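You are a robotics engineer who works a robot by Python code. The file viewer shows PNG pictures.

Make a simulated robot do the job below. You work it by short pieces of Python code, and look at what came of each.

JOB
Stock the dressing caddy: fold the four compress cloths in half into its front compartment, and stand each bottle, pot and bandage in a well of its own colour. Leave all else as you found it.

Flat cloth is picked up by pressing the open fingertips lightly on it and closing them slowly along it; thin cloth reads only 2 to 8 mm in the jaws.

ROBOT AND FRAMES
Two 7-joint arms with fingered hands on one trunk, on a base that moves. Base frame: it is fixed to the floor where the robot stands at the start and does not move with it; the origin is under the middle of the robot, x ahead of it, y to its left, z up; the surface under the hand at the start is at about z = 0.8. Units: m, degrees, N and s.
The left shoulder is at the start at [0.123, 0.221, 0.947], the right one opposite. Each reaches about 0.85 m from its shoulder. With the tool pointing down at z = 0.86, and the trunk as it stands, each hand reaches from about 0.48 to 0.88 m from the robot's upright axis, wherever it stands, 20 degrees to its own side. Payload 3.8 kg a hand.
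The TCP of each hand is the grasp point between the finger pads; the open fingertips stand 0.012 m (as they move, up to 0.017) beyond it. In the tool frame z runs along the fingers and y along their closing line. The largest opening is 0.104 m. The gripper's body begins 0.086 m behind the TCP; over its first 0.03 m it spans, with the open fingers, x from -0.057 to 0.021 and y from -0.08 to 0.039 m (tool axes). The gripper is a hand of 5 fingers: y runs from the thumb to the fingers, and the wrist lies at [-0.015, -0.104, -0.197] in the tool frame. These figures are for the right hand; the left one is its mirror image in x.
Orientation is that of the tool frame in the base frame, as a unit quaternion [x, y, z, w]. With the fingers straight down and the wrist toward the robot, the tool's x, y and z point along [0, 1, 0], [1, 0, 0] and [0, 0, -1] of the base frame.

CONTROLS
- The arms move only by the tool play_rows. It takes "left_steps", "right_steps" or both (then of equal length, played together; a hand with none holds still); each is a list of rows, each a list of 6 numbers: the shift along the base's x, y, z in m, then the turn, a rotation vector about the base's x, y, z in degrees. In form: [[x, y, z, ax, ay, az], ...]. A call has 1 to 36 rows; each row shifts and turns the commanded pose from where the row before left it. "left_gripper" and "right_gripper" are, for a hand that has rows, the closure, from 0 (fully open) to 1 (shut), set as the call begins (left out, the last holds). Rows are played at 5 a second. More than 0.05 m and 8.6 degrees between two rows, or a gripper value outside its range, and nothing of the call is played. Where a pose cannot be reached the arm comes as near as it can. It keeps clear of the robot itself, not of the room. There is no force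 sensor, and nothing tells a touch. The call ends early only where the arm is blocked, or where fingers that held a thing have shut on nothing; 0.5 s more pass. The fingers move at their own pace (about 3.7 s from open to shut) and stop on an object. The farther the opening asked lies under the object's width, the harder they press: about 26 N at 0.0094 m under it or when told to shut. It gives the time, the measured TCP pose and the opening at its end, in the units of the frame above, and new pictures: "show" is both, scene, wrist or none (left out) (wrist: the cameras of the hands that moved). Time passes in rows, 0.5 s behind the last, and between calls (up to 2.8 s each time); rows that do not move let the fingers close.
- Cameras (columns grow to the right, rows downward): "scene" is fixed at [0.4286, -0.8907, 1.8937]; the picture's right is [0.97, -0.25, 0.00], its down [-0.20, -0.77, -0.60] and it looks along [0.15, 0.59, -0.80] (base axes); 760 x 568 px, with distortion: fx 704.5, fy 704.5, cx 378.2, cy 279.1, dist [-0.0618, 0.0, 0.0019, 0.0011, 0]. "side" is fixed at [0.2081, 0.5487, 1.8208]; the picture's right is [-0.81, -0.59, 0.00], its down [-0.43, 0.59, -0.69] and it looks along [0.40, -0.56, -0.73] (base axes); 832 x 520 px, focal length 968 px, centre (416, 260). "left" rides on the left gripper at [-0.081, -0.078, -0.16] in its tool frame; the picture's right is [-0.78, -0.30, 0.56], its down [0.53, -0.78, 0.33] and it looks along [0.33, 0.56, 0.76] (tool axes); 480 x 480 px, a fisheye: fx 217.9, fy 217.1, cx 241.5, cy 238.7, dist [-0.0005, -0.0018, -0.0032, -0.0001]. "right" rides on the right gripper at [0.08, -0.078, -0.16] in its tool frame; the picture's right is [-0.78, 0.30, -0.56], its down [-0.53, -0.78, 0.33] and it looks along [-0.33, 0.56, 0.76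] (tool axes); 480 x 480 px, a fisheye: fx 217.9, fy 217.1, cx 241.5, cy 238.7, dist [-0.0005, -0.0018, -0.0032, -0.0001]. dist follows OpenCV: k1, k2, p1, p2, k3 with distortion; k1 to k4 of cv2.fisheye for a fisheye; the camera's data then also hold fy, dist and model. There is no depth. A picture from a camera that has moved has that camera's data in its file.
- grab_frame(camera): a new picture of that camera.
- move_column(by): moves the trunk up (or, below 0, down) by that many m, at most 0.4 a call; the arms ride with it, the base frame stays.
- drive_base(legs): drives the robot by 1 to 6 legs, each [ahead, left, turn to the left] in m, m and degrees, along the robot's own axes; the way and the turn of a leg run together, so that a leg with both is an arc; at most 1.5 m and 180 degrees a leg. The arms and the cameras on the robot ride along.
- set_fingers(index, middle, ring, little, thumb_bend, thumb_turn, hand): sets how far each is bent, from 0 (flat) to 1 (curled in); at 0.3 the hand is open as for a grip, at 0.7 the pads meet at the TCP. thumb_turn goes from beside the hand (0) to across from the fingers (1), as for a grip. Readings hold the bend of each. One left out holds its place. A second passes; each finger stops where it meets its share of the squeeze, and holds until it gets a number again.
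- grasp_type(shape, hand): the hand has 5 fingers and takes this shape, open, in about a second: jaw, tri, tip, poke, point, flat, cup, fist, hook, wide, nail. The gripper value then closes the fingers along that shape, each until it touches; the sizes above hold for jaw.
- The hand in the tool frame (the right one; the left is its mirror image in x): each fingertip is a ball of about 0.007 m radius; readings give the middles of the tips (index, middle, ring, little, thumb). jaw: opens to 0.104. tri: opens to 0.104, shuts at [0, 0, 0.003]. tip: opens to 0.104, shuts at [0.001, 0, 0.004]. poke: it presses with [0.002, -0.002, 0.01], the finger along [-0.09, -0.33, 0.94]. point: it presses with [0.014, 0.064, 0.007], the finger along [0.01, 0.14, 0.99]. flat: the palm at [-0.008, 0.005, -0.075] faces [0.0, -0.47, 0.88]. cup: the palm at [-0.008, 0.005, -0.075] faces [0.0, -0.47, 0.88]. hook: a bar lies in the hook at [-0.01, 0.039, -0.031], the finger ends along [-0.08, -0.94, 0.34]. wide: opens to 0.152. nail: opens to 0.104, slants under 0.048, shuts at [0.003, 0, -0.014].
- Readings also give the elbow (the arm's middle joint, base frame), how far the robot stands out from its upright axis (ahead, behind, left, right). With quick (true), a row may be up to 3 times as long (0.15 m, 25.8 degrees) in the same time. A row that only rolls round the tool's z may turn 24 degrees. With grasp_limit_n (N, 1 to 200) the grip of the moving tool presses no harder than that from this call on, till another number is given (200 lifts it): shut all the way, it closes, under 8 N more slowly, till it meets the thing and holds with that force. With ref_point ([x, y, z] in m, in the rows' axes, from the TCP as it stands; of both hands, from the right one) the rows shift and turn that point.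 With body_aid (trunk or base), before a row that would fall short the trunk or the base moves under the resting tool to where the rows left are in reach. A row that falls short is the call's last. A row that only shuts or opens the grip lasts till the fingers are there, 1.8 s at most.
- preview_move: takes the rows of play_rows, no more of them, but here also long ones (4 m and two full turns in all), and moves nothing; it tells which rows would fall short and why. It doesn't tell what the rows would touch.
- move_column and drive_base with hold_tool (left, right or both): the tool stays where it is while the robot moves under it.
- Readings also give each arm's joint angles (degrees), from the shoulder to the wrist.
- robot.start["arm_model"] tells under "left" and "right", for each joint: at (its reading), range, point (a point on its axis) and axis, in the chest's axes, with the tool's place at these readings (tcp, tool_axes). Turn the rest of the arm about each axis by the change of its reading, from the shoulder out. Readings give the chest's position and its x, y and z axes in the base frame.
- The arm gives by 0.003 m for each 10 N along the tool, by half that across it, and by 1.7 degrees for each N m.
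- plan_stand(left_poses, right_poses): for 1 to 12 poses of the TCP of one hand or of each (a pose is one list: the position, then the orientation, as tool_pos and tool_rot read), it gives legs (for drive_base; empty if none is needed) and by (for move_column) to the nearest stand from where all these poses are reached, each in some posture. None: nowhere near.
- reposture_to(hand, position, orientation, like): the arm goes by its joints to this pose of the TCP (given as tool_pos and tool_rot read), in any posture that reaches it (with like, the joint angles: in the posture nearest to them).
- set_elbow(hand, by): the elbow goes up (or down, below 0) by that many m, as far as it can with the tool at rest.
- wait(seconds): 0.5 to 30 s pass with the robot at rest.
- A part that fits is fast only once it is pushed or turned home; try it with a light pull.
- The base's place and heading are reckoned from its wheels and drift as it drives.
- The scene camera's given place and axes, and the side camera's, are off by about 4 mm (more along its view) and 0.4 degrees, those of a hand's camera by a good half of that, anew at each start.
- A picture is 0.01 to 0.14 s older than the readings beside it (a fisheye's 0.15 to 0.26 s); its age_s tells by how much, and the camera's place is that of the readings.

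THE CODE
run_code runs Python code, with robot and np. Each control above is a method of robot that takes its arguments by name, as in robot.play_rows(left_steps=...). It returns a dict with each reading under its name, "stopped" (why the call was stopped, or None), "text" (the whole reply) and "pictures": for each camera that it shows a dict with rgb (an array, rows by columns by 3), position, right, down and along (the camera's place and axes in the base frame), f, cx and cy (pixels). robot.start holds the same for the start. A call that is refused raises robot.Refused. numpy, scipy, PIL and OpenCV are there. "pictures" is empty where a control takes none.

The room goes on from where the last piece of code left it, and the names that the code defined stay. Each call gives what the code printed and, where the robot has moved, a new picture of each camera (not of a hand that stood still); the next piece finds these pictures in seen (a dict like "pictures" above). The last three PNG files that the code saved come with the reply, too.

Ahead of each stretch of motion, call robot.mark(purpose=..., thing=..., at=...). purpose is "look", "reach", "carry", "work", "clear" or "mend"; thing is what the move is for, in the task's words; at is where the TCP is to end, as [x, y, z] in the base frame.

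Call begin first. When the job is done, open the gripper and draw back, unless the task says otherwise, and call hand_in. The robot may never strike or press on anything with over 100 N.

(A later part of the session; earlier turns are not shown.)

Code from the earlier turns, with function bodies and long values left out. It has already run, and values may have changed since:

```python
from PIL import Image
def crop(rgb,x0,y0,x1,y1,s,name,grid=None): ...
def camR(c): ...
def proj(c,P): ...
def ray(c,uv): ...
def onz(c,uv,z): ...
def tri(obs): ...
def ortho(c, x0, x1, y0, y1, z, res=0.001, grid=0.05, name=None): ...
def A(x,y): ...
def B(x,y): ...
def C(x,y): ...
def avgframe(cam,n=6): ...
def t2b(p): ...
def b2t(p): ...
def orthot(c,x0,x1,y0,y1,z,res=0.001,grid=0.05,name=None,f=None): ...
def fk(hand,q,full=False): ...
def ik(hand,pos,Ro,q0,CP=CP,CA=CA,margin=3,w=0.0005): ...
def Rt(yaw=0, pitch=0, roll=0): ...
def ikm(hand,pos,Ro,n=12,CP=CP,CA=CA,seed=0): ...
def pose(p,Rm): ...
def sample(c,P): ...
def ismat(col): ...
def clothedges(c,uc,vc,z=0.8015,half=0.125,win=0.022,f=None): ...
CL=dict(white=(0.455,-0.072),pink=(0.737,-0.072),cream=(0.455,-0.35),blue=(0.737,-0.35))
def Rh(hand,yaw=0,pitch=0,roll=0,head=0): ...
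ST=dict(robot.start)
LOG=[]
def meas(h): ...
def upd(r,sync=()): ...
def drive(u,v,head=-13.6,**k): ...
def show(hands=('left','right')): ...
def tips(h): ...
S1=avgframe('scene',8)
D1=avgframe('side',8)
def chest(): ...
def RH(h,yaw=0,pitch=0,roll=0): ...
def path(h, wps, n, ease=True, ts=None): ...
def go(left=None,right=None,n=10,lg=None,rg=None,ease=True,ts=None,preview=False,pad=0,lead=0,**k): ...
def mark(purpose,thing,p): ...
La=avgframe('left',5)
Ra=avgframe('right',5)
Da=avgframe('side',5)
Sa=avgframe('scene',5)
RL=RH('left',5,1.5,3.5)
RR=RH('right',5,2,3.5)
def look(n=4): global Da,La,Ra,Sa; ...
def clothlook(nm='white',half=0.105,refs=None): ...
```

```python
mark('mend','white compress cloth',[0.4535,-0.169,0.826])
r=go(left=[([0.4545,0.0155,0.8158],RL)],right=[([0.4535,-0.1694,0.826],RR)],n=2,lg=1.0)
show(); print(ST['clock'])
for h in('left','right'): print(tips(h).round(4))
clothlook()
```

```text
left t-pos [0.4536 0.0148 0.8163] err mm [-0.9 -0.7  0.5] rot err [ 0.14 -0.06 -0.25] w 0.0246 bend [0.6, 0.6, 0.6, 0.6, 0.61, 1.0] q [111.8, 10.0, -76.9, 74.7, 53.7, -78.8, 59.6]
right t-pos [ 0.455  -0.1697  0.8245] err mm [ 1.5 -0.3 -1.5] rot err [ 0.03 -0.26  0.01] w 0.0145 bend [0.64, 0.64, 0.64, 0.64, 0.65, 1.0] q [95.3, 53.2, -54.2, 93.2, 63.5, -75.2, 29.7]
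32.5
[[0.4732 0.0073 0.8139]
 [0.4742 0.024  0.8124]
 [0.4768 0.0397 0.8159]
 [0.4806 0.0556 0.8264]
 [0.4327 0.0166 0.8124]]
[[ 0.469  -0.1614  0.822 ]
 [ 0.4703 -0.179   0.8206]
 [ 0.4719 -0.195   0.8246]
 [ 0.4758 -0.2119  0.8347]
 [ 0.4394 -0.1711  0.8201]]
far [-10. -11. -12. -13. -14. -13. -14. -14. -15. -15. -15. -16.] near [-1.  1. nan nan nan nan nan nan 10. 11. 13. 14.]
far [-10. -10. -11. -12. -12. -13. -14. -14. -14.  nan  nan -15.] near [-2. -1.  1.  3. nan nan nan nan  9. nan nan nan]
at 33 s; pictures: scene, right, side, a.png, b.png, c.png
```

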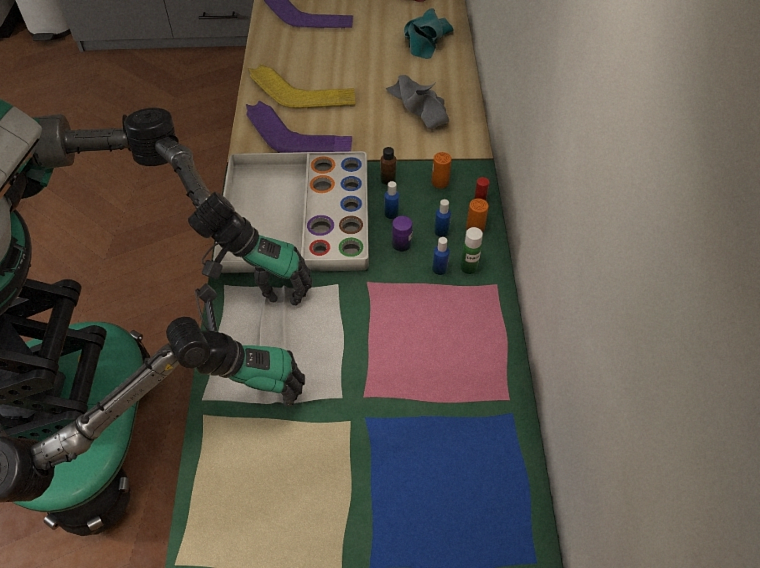

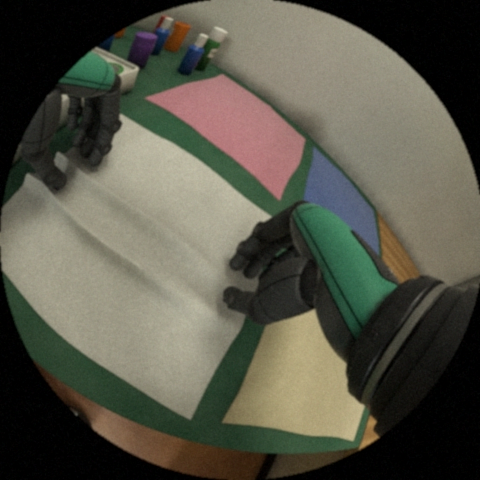

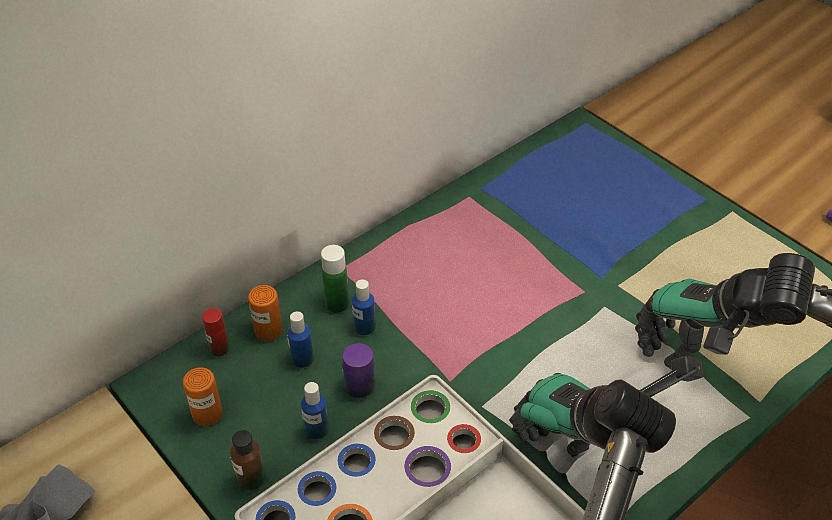

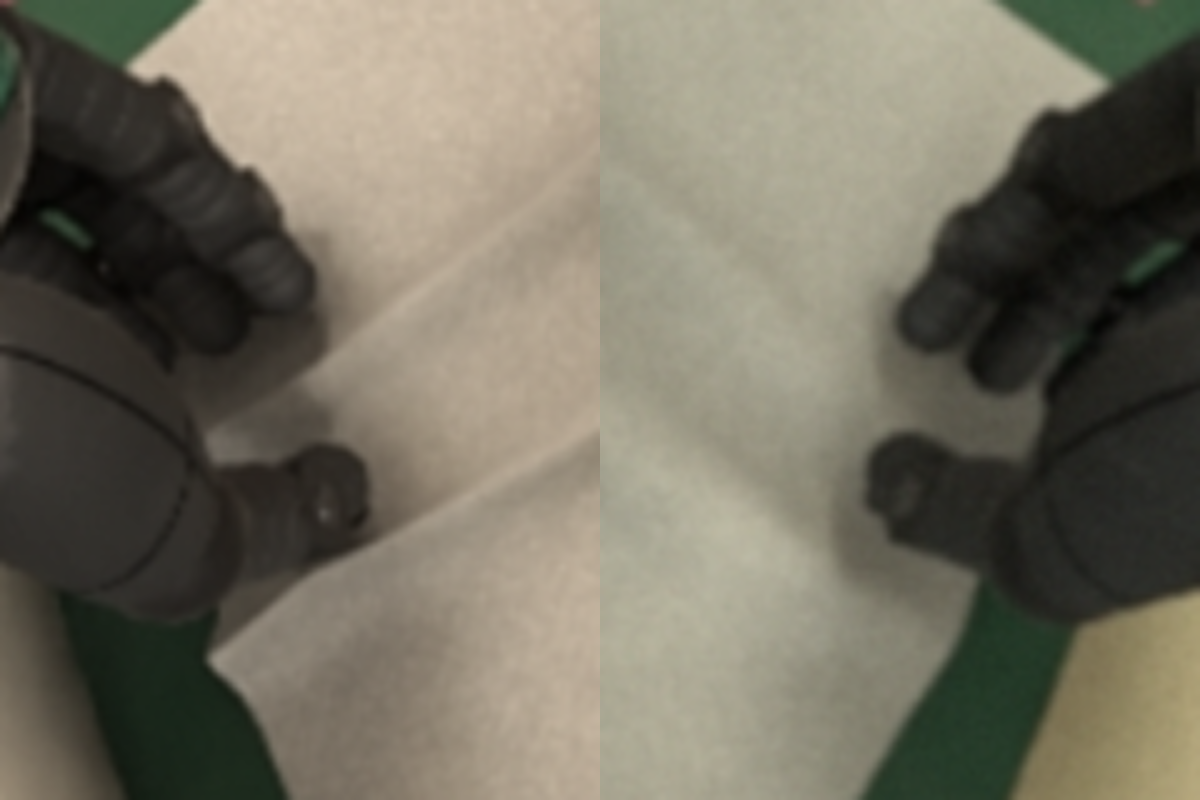

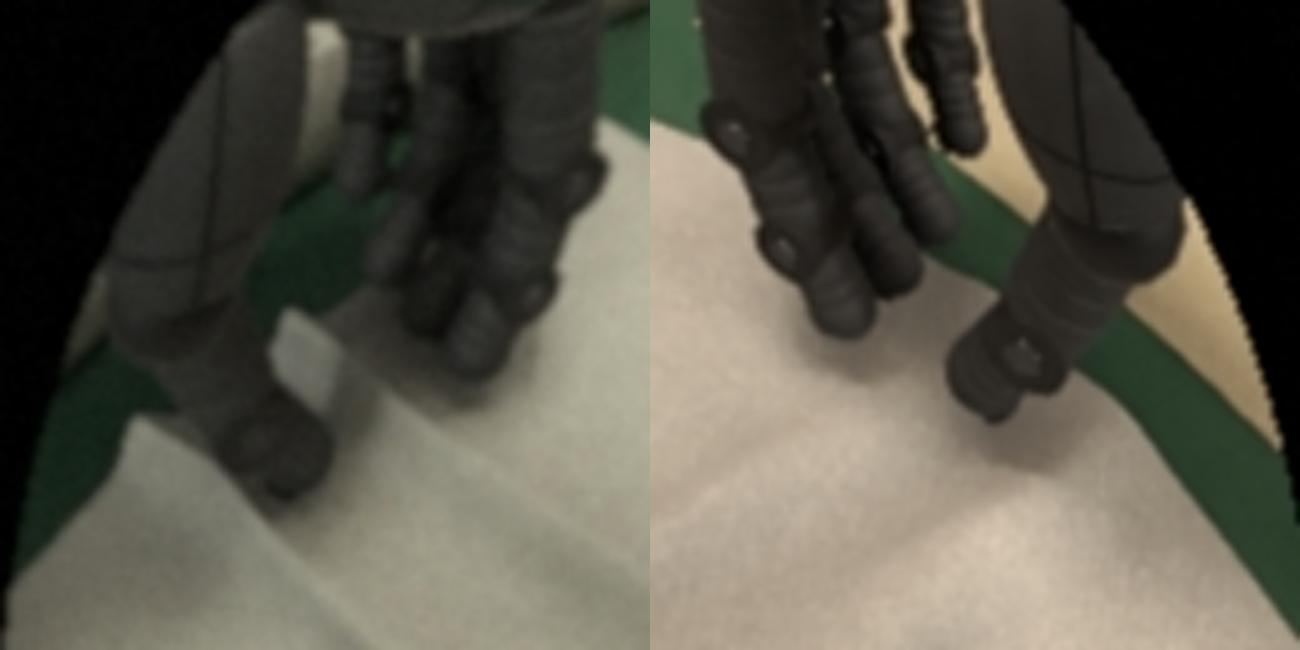

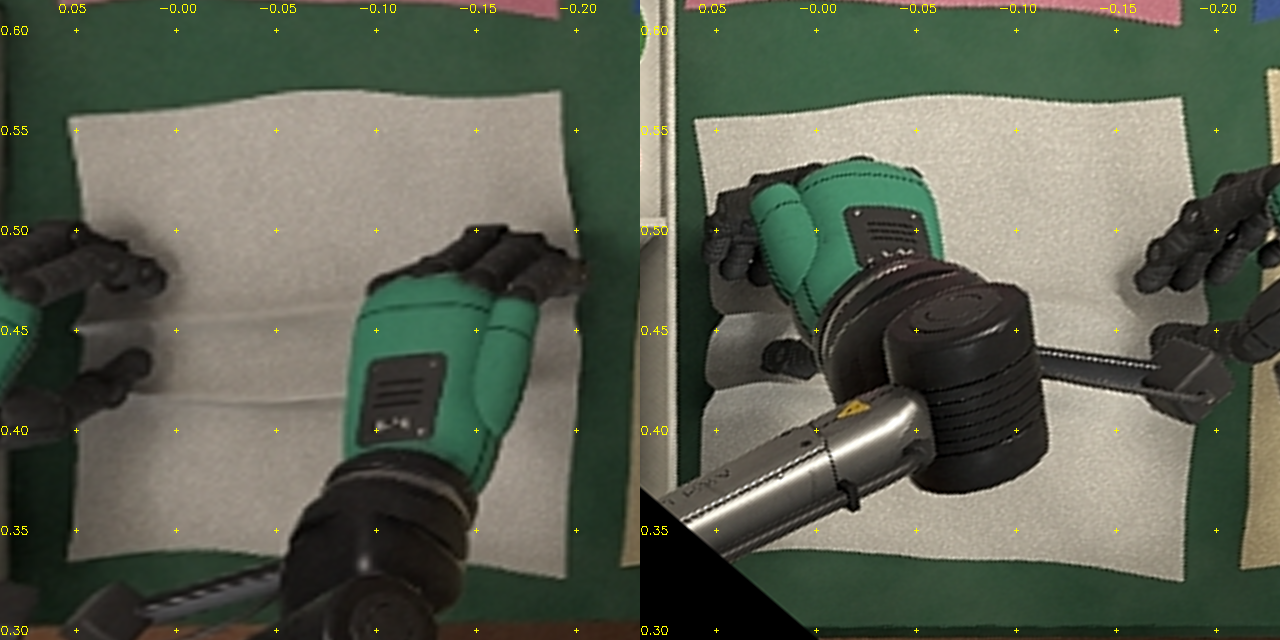

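```python
mark('work','fold white compress cloth',[0.4545,0.0155,0.8158])
r=robot.set_fingers(hand='left',index=0.72,middle=0.72,ring=0.72,little=0.7,thumb_bend=0.72); upd(r); print(r['text'])
show()
print(tips('left').round(4))
clothlook()
```

```text
clock: 33.6
left_tool_pos: [0.4459, -0.0919, 0.8151]
left_tool_rot: [0.813, 0.581, -0.016, 0.029]
left_gripper_width: 0.0009
left_shape: fingers
left_bend: [0.71, 0.71, 0.72, 0.7, 0.69, 1.0]
left_fingertips: [[-0.0064, 0.007, 0.0029], [0.0108, 0.0049, 0.0013], [0.026, 0.0034, -0.0022], [0.043, 0.0101, -0.0123], [0.0003, -0.0075, 0.0026]]
left_joint angles: [111.7, 10.2, -76.9, 74.8, 53.5, -78.6, 59.7]
left_elbow: [0.2519, 0.277, 0.944]
right_tool_pos: [0.4028, -0.272, 0.8241]
right_tool_rot: [0.757, 0.652, 0.036, -0.005]
right_gripper_width: 0.0145
right_shape: jaw
right_bend: [0.64, 0.64, 0.64, 0.64, 0.65, 1.0]
right_fingertips: [[0.0068, 0.0146, 0.0035], [-0.0109, 0.0143, 0.0038], [-0.0267, 0.0147, -0.0012], [-0.0432, 0.0175, -0.0122], [-0.0003, -0.0158, 0.0038]]
right_joint angles: [95.3, 53.2, -54.2, 93.2, 63.5, -75.3, 29.7]
right_elbow: [-0.0101, -0.365, 0.9031]
trunk travel left (down, up): [-0.058, 0.398]
robot x, y, heading: [-0.2076, 0.1369, -13.9]
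stands out: [0.74, 0.38, 0.35, 0.52]
chest position: [-0.1255, 0.1166, 0.9627]
chest axes: [[0.8904, -0.2166, -0.4003], [0.2365, 0.9716, 0.0001], [0.389, -0.0948, 0.9164]]
left t-pos [0.455  0.0155 0.8151] err mm [ 0.5  0.  -0.7] rot err [ 0.06 -0.14 -0.25] w 0.0009 bend [0.71, 0.71, 0.72, 0.7, 0.69, 1.0] q [111.7, 10.2, -76.9, 74.8, 53.5, -78.6, 59.7]
right t-pos [ 0.4555 -0.1697  0.8241] err mm [ 2.  -0.3 -1.9] rot err [ 0.03 -0.26  0.01] w 0.0145 bend [0.64, 0.64, 0.64, 0.64, 0.65, 1.0] q [95.3, 53.2, -54.2, 93.2, 63.5, -75.3, 29.7]
[[0.4614 0.0083 0.8128]
 [0.4609 0.0257 0.8133]
 [0.4608 0.0412 0.8158]
 [0.4688 0.0581 0.8251]
 [0.4476 0.0163 0.8123]]
far [-10. -11. -12. -13. -14. -13. -14. -14. -15. -16. -17. -17.] near [-1. -0. nan nan nan nan nan nan  9. 11. 13. 16.]
far [-10. -10. -11. -13. -12. -13. -14. -14. -15.  nan -16. -17.] near [-2. -1.  0.  2. nan nan nan nan  9. nan nan nan]
at 34 s; pictures: scene, left, side, a.png, b.png, c.png
```

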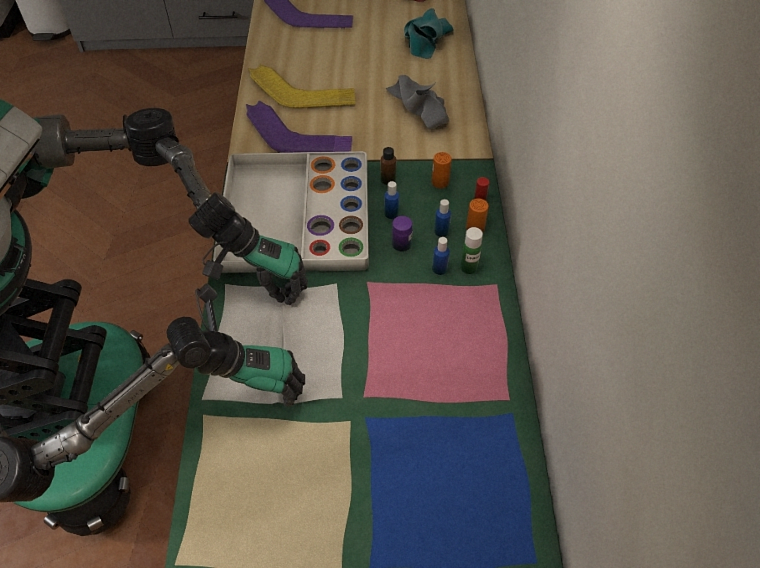

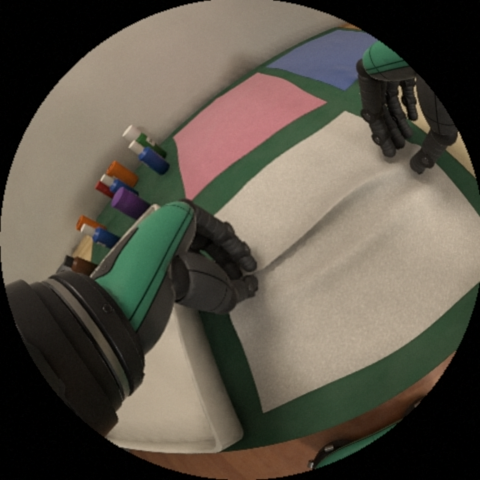

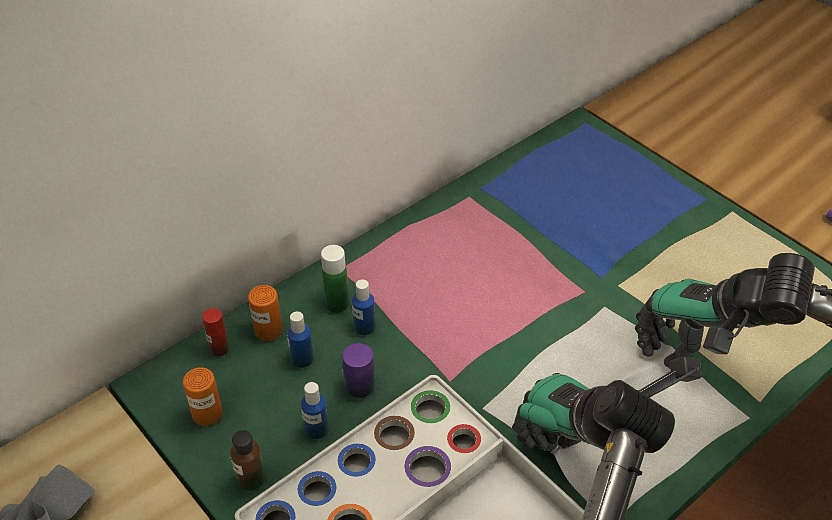

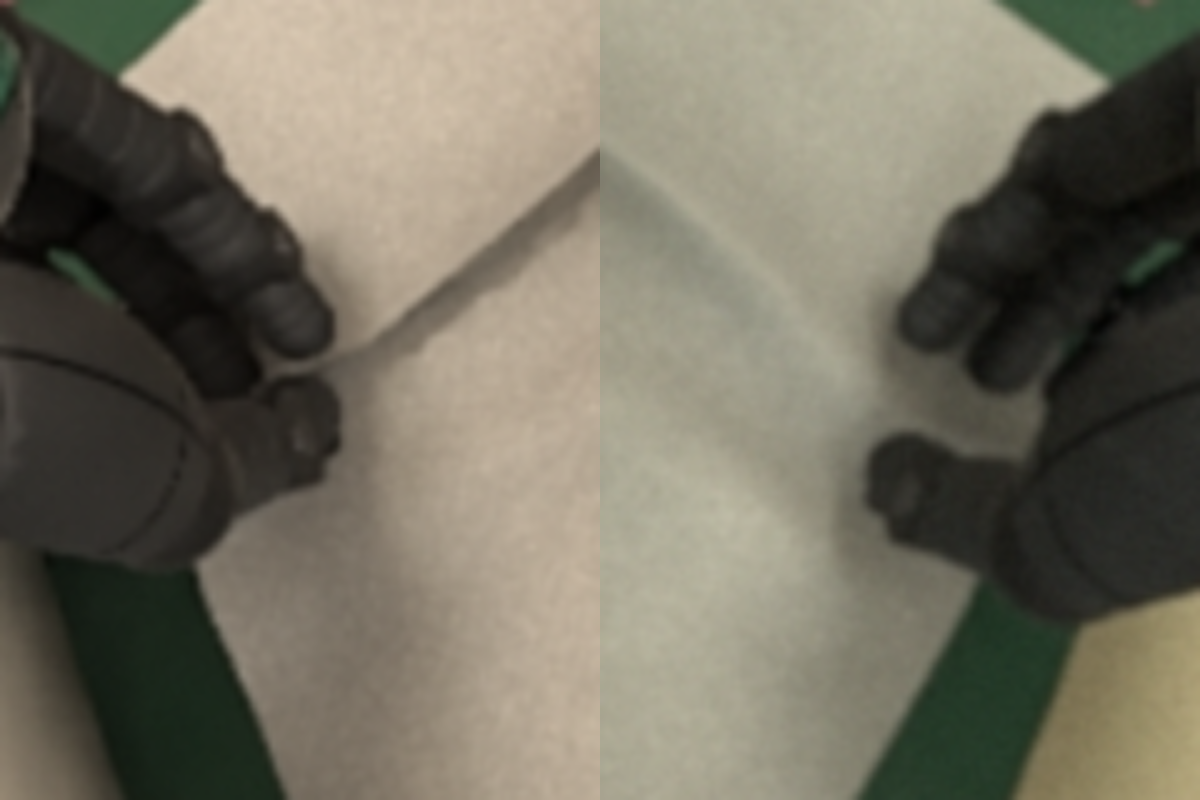

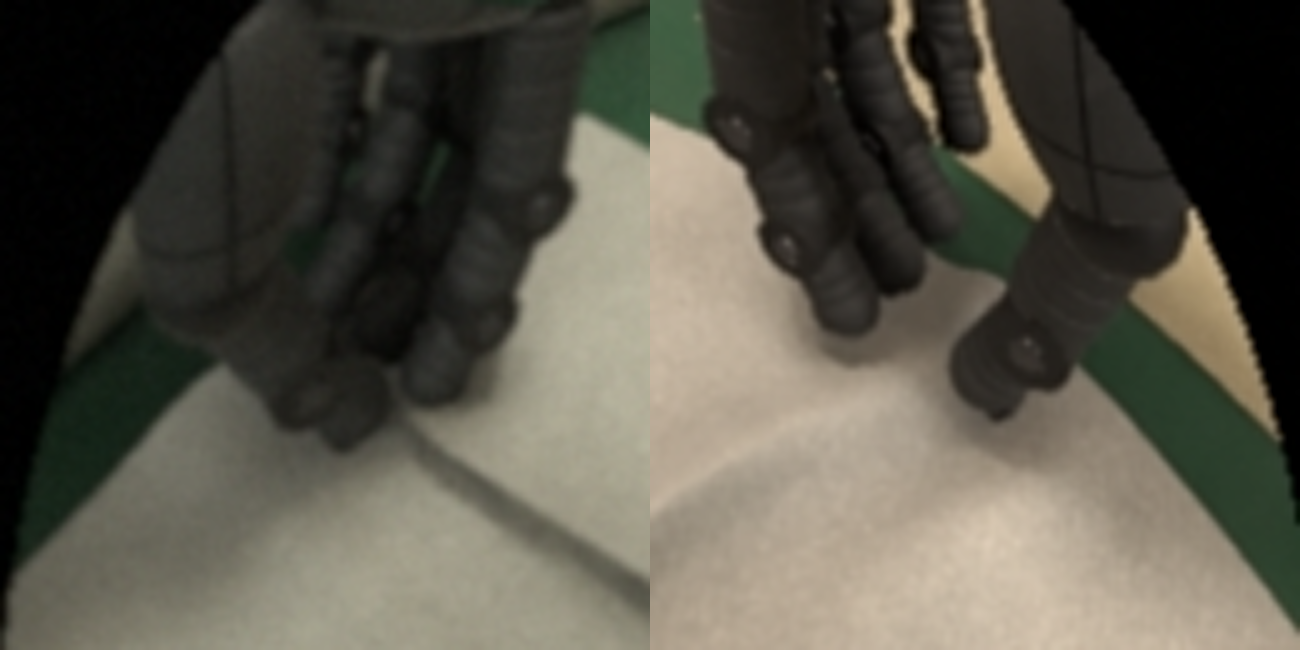

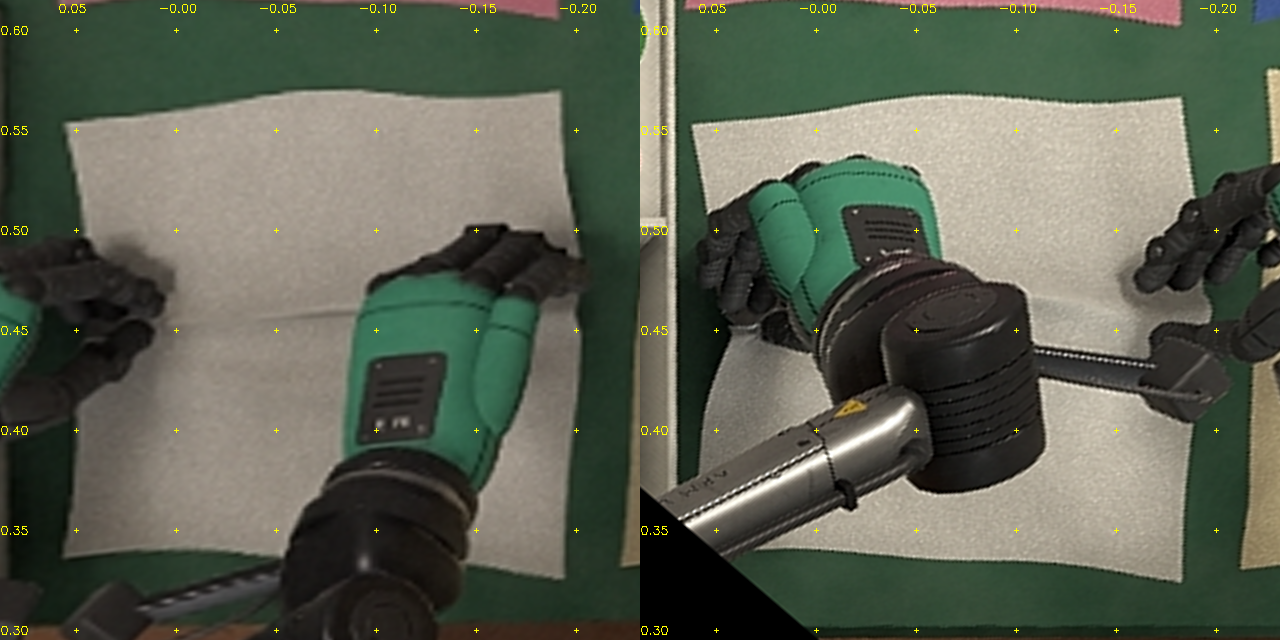

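```python
r=go(left=[([0.4545,0.0155,0.84],RL)],right=[([0.4545,-0.168,0.828],RH('right',5,0,2))],n=6,rg=0.4)
show(); print(ST['clock'])
clothlook()
```

```text
left t-pos [0.4556 0.0149 0.8383] err mm [ 1.1 -0.6 -1.7] rot err [ 0.22 -0.13 -0.25] w 0.0 bend [0.71, 0.71, 0.72, 0.7, 0.69, 1.0] q [113.5, 9.4, -75.3, 73.5, 54.7, -80.5, 58.2]
right t-pos [ 0.4556 -0.1674  0.8264] err mm [ 1.1  0.6 -1.6] rot err [0.27 0.03 0.  ] w 0.0638 bend [0.46, 0.46, 0.46, 0.48, 0.45, 1.0] q [97.0, 51.2, -54.9, 91.3, 63.4, -78.3, 29.0]
36.0
far [-10. -11. -13. -15. -17. -17. -18. -19. -20. -22. -24. -27.] near [-1. -0. nan nan nan nan nan nan nan 11. 13. 15.]
far [ nan -10. -12. -14. -15. -17. -18.  nan  nan  nan  nan -25.] near [-2. -1.  1.  2. nan nan  7. nan nan nan nan nan]
at 36 s; pictures: scene, right, left, side, a.png, b.png, c.png
```

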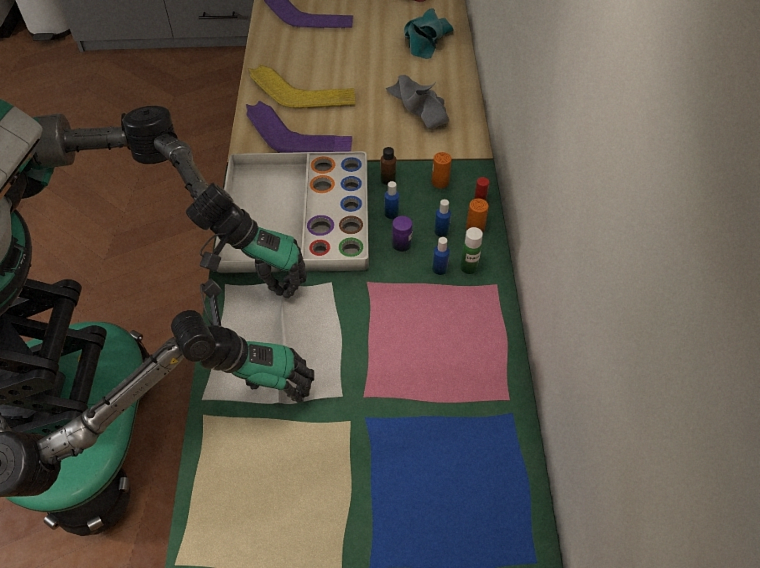

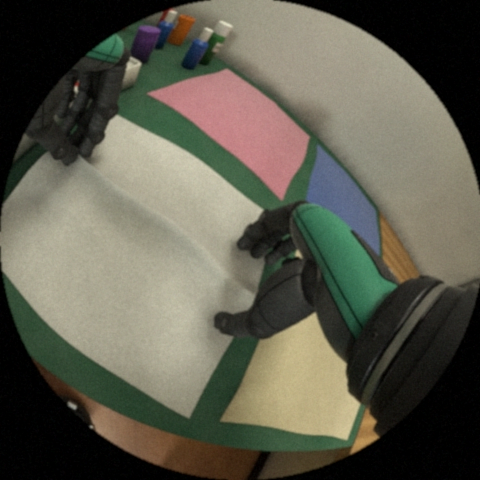

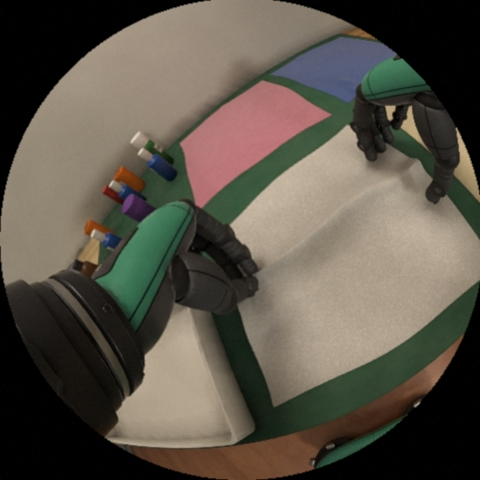

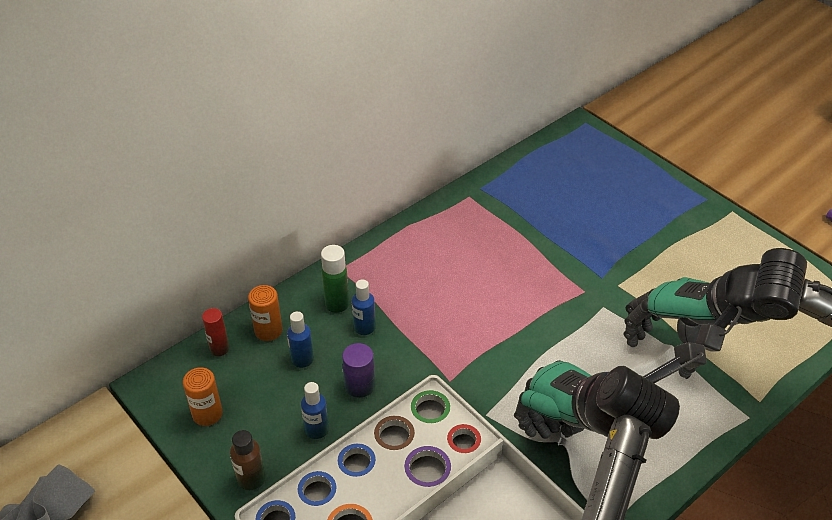

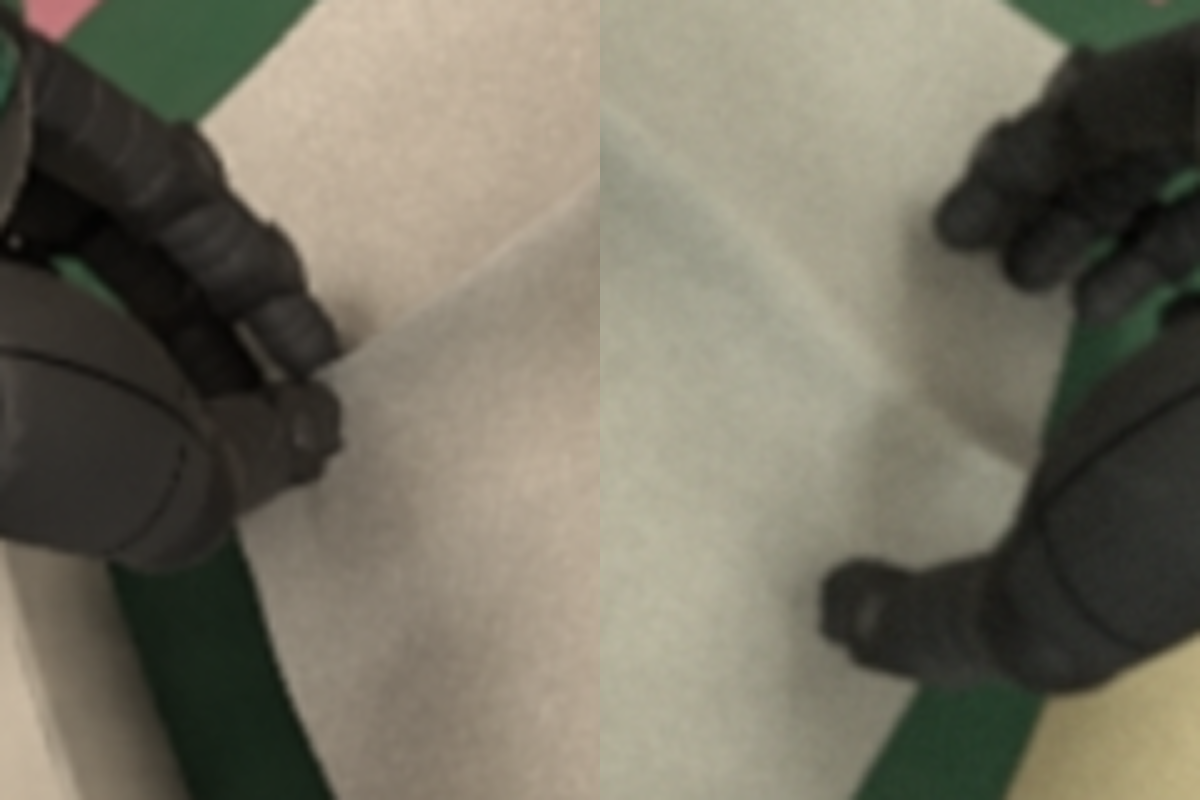

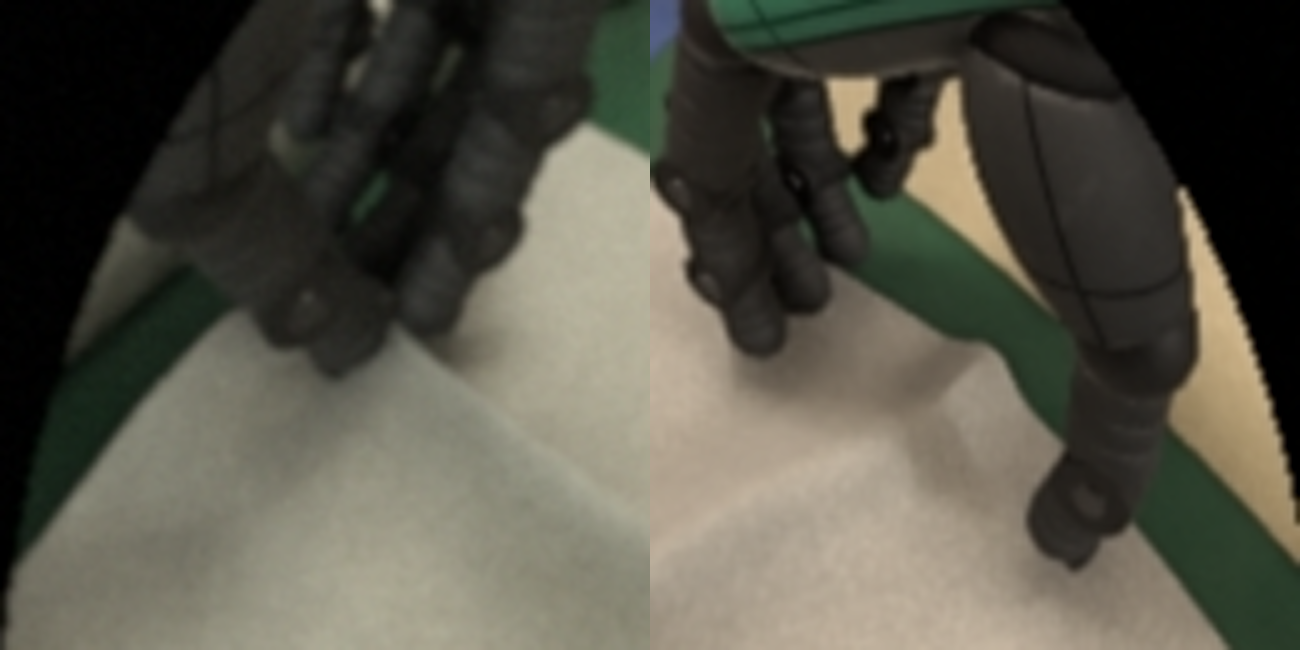

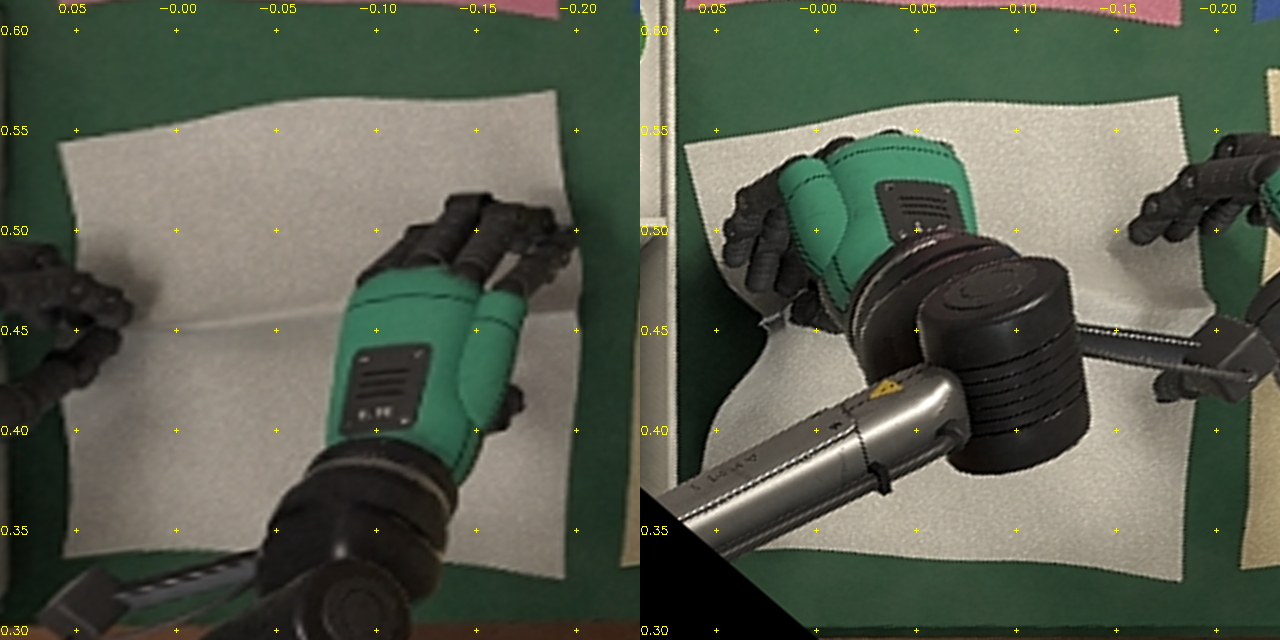

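```python
def ontool(c,uv,h,x):
    p,Rm=meas(h); o=(np.array(c['position'])-p)@Rm; d=ray(c,uv)[0]@Rm; return (o+d*(x-o[0])/d[0]).round(4)
print(ST['right_fingertips'])
f=lambda x,y:(350+(x-650)/5-0.5,90+y/5-0.5)
print('nail',ontool(La,f(1075,568),'right',0),'thumb ball',ontool(La,f(1060,520),'right',0),'index',ontool(La,f(757,328),'right',0.006),'middle',ontool(La,f(803,286),'right',-0.011),'ring',ontool(La,f(843,238),'right',-0.027))
print('thumb knuckle',ontool(La,f(1192,365),'right',0),ontool(La,f(1135,520),'right',0))
c=avgframe('left',10);crop(c['rgb'],345,120,470,220,10,'a.png',10)
c=avgframe('scene',10);crop(c['rgb'],240,240,330,420,6,'b.png',10)
print(b2t(tri([(La,f(985,343)),(Sa,proj(Sa,t2b([0.458,-0.199,0.802]))[0])])[0]))
```

```text
[[0.0063, 0.0374, 0.0034], [-0.0114, 0.0379, 0.0044], [-0.0284, 0.0379, 0.0007], [-0.0407, 0.0362, -0.0106], [0.0002, -0.0401, 0.0035]]
nail [ 0.     -0.0424  0.0126] thumb ball [ 0.     -0.036   0.0038] index [0.006  0.0388 0.0035] middle [-0.011   0.0389  0.0031] ring [-0.027   0.039  -0.0005]
thumb knuckle [ 0.     -0.0503 -0.0495] [ 0.     -0.05   -0.0108]
[ 0.46178667 -0.20259507  0.8112    ]
at 36 s; pictures: a.png, b.png
```

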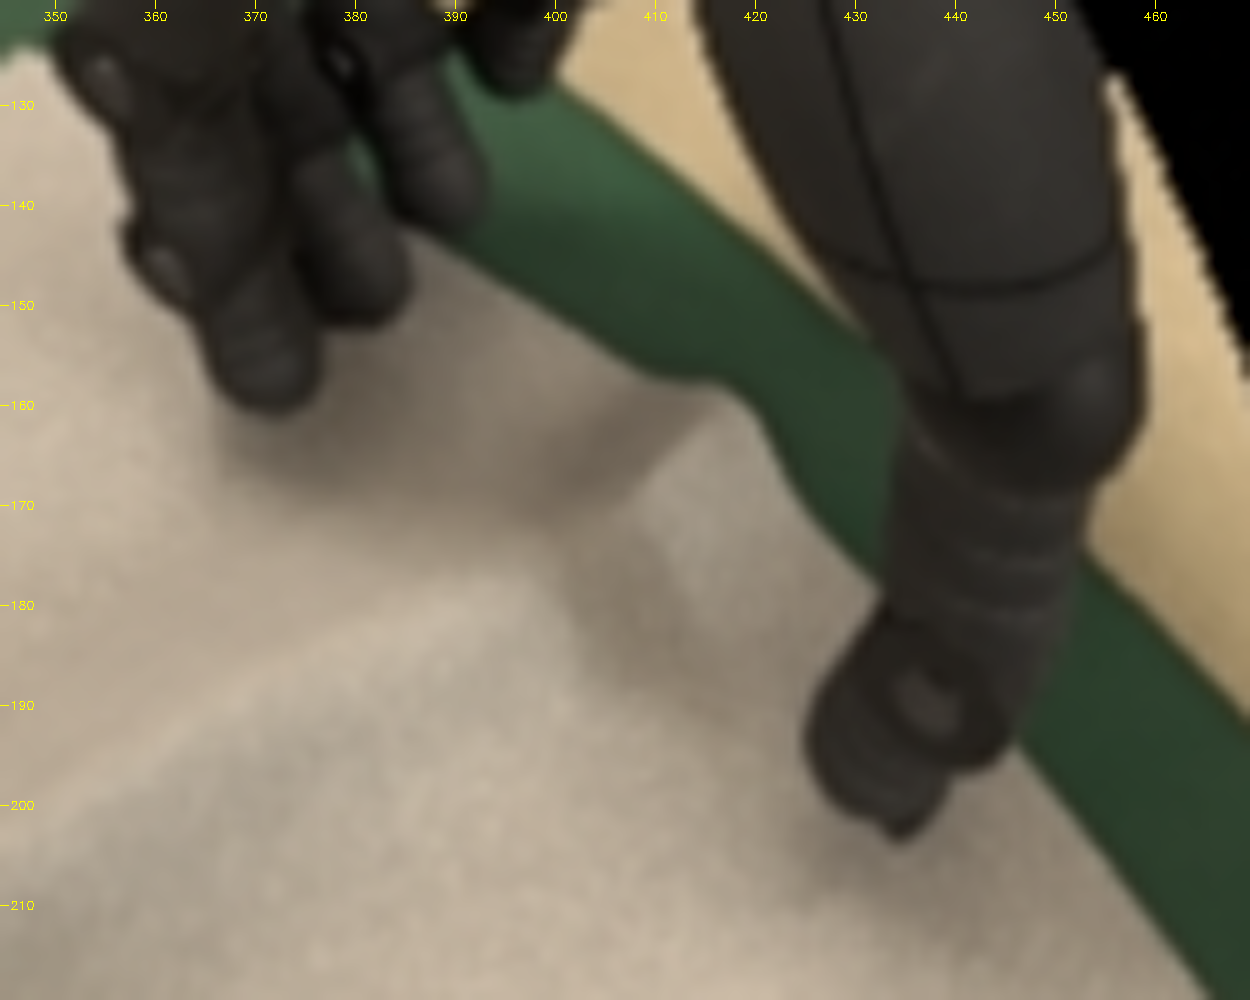

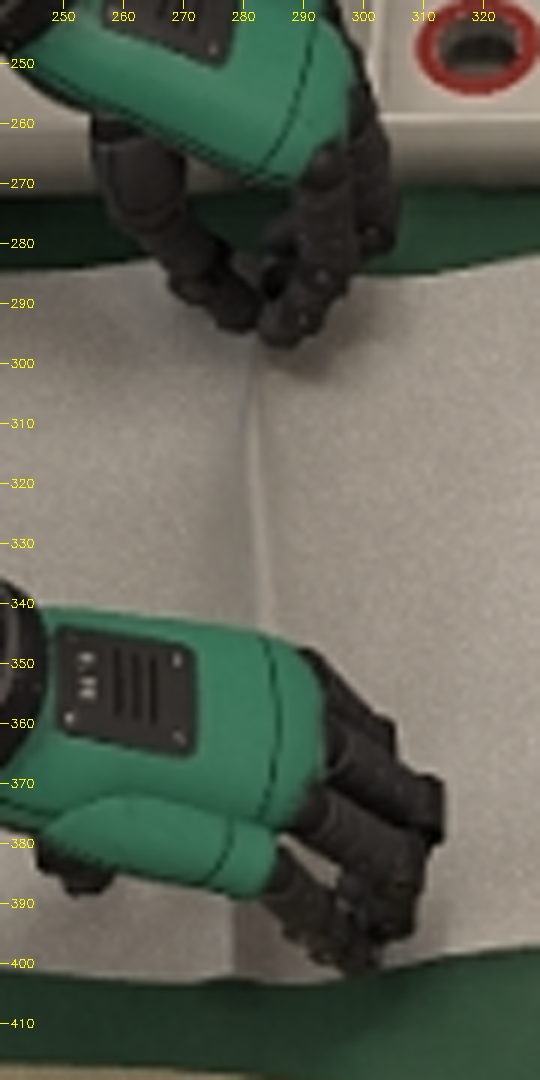

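```python
mark('work','fold white compress cloth',[0.459,-0.168,0.8145])
RR=RH('right',5,-1.5,2)
r=go(right=[([0.459,-0.168,0.8145],RR)],n=5,rg=0.57)
show(['right'])
r=go(right=[([0.459,-0.168,0.8145],RR)],n=1,rg=1.0)
show(['right']); print(ST['clock'],ST['right_fingertips'])
clothlook()
```

```text
right t-pos [ 0.4605 -0.1682  0.8175] err mm [ 1.5 -0.2  3. ] rot err [ 0.21 -0.76  0.17] w 0.0444 bend [0.54, 0.53, 0.53, 0.53, 0.52, 1.0] q [96.7, 50.1, -55.3, 89.3, 63.0, -77.9, 28.0]
right t-pos [ 0.4605 -0.1681  0.8163] err mm [ 1.5 -0.1  1.8] rot err [ 0.34 -0.57  0.01] w 0.0119 bend [0.61, 0.64, 0.61, 0.61, 0.72, 1.0] q [96.6, 50.1, -55.3, 89.3, 63.0, -78.0, 28.1]
40.6 [[0.0058, 0.0204, 0.0028], [-0.0115, 0.0174, 0.0021], [-0.0276, 0.0198, 0.0004], [-0.0424, 0.0208, -0.0129], [0.0002, 0.0165, -0.0049]]
far [-14. -15. -17. -18. -19. -19. -20. -20. -21. -23. -24. -26.] near [13. 13. nan nan nan nan nan nan nan nan nan nan]
far [-14. -15. -16. -17. -18. -19. -20.  nan  nan  nan  nan -26.] near [14. 13. 12. 12. nan nan 12. nan 12. nan nan nan]
at 41 s; pictures: scene, right, side, a.png, b.png, c.png
```

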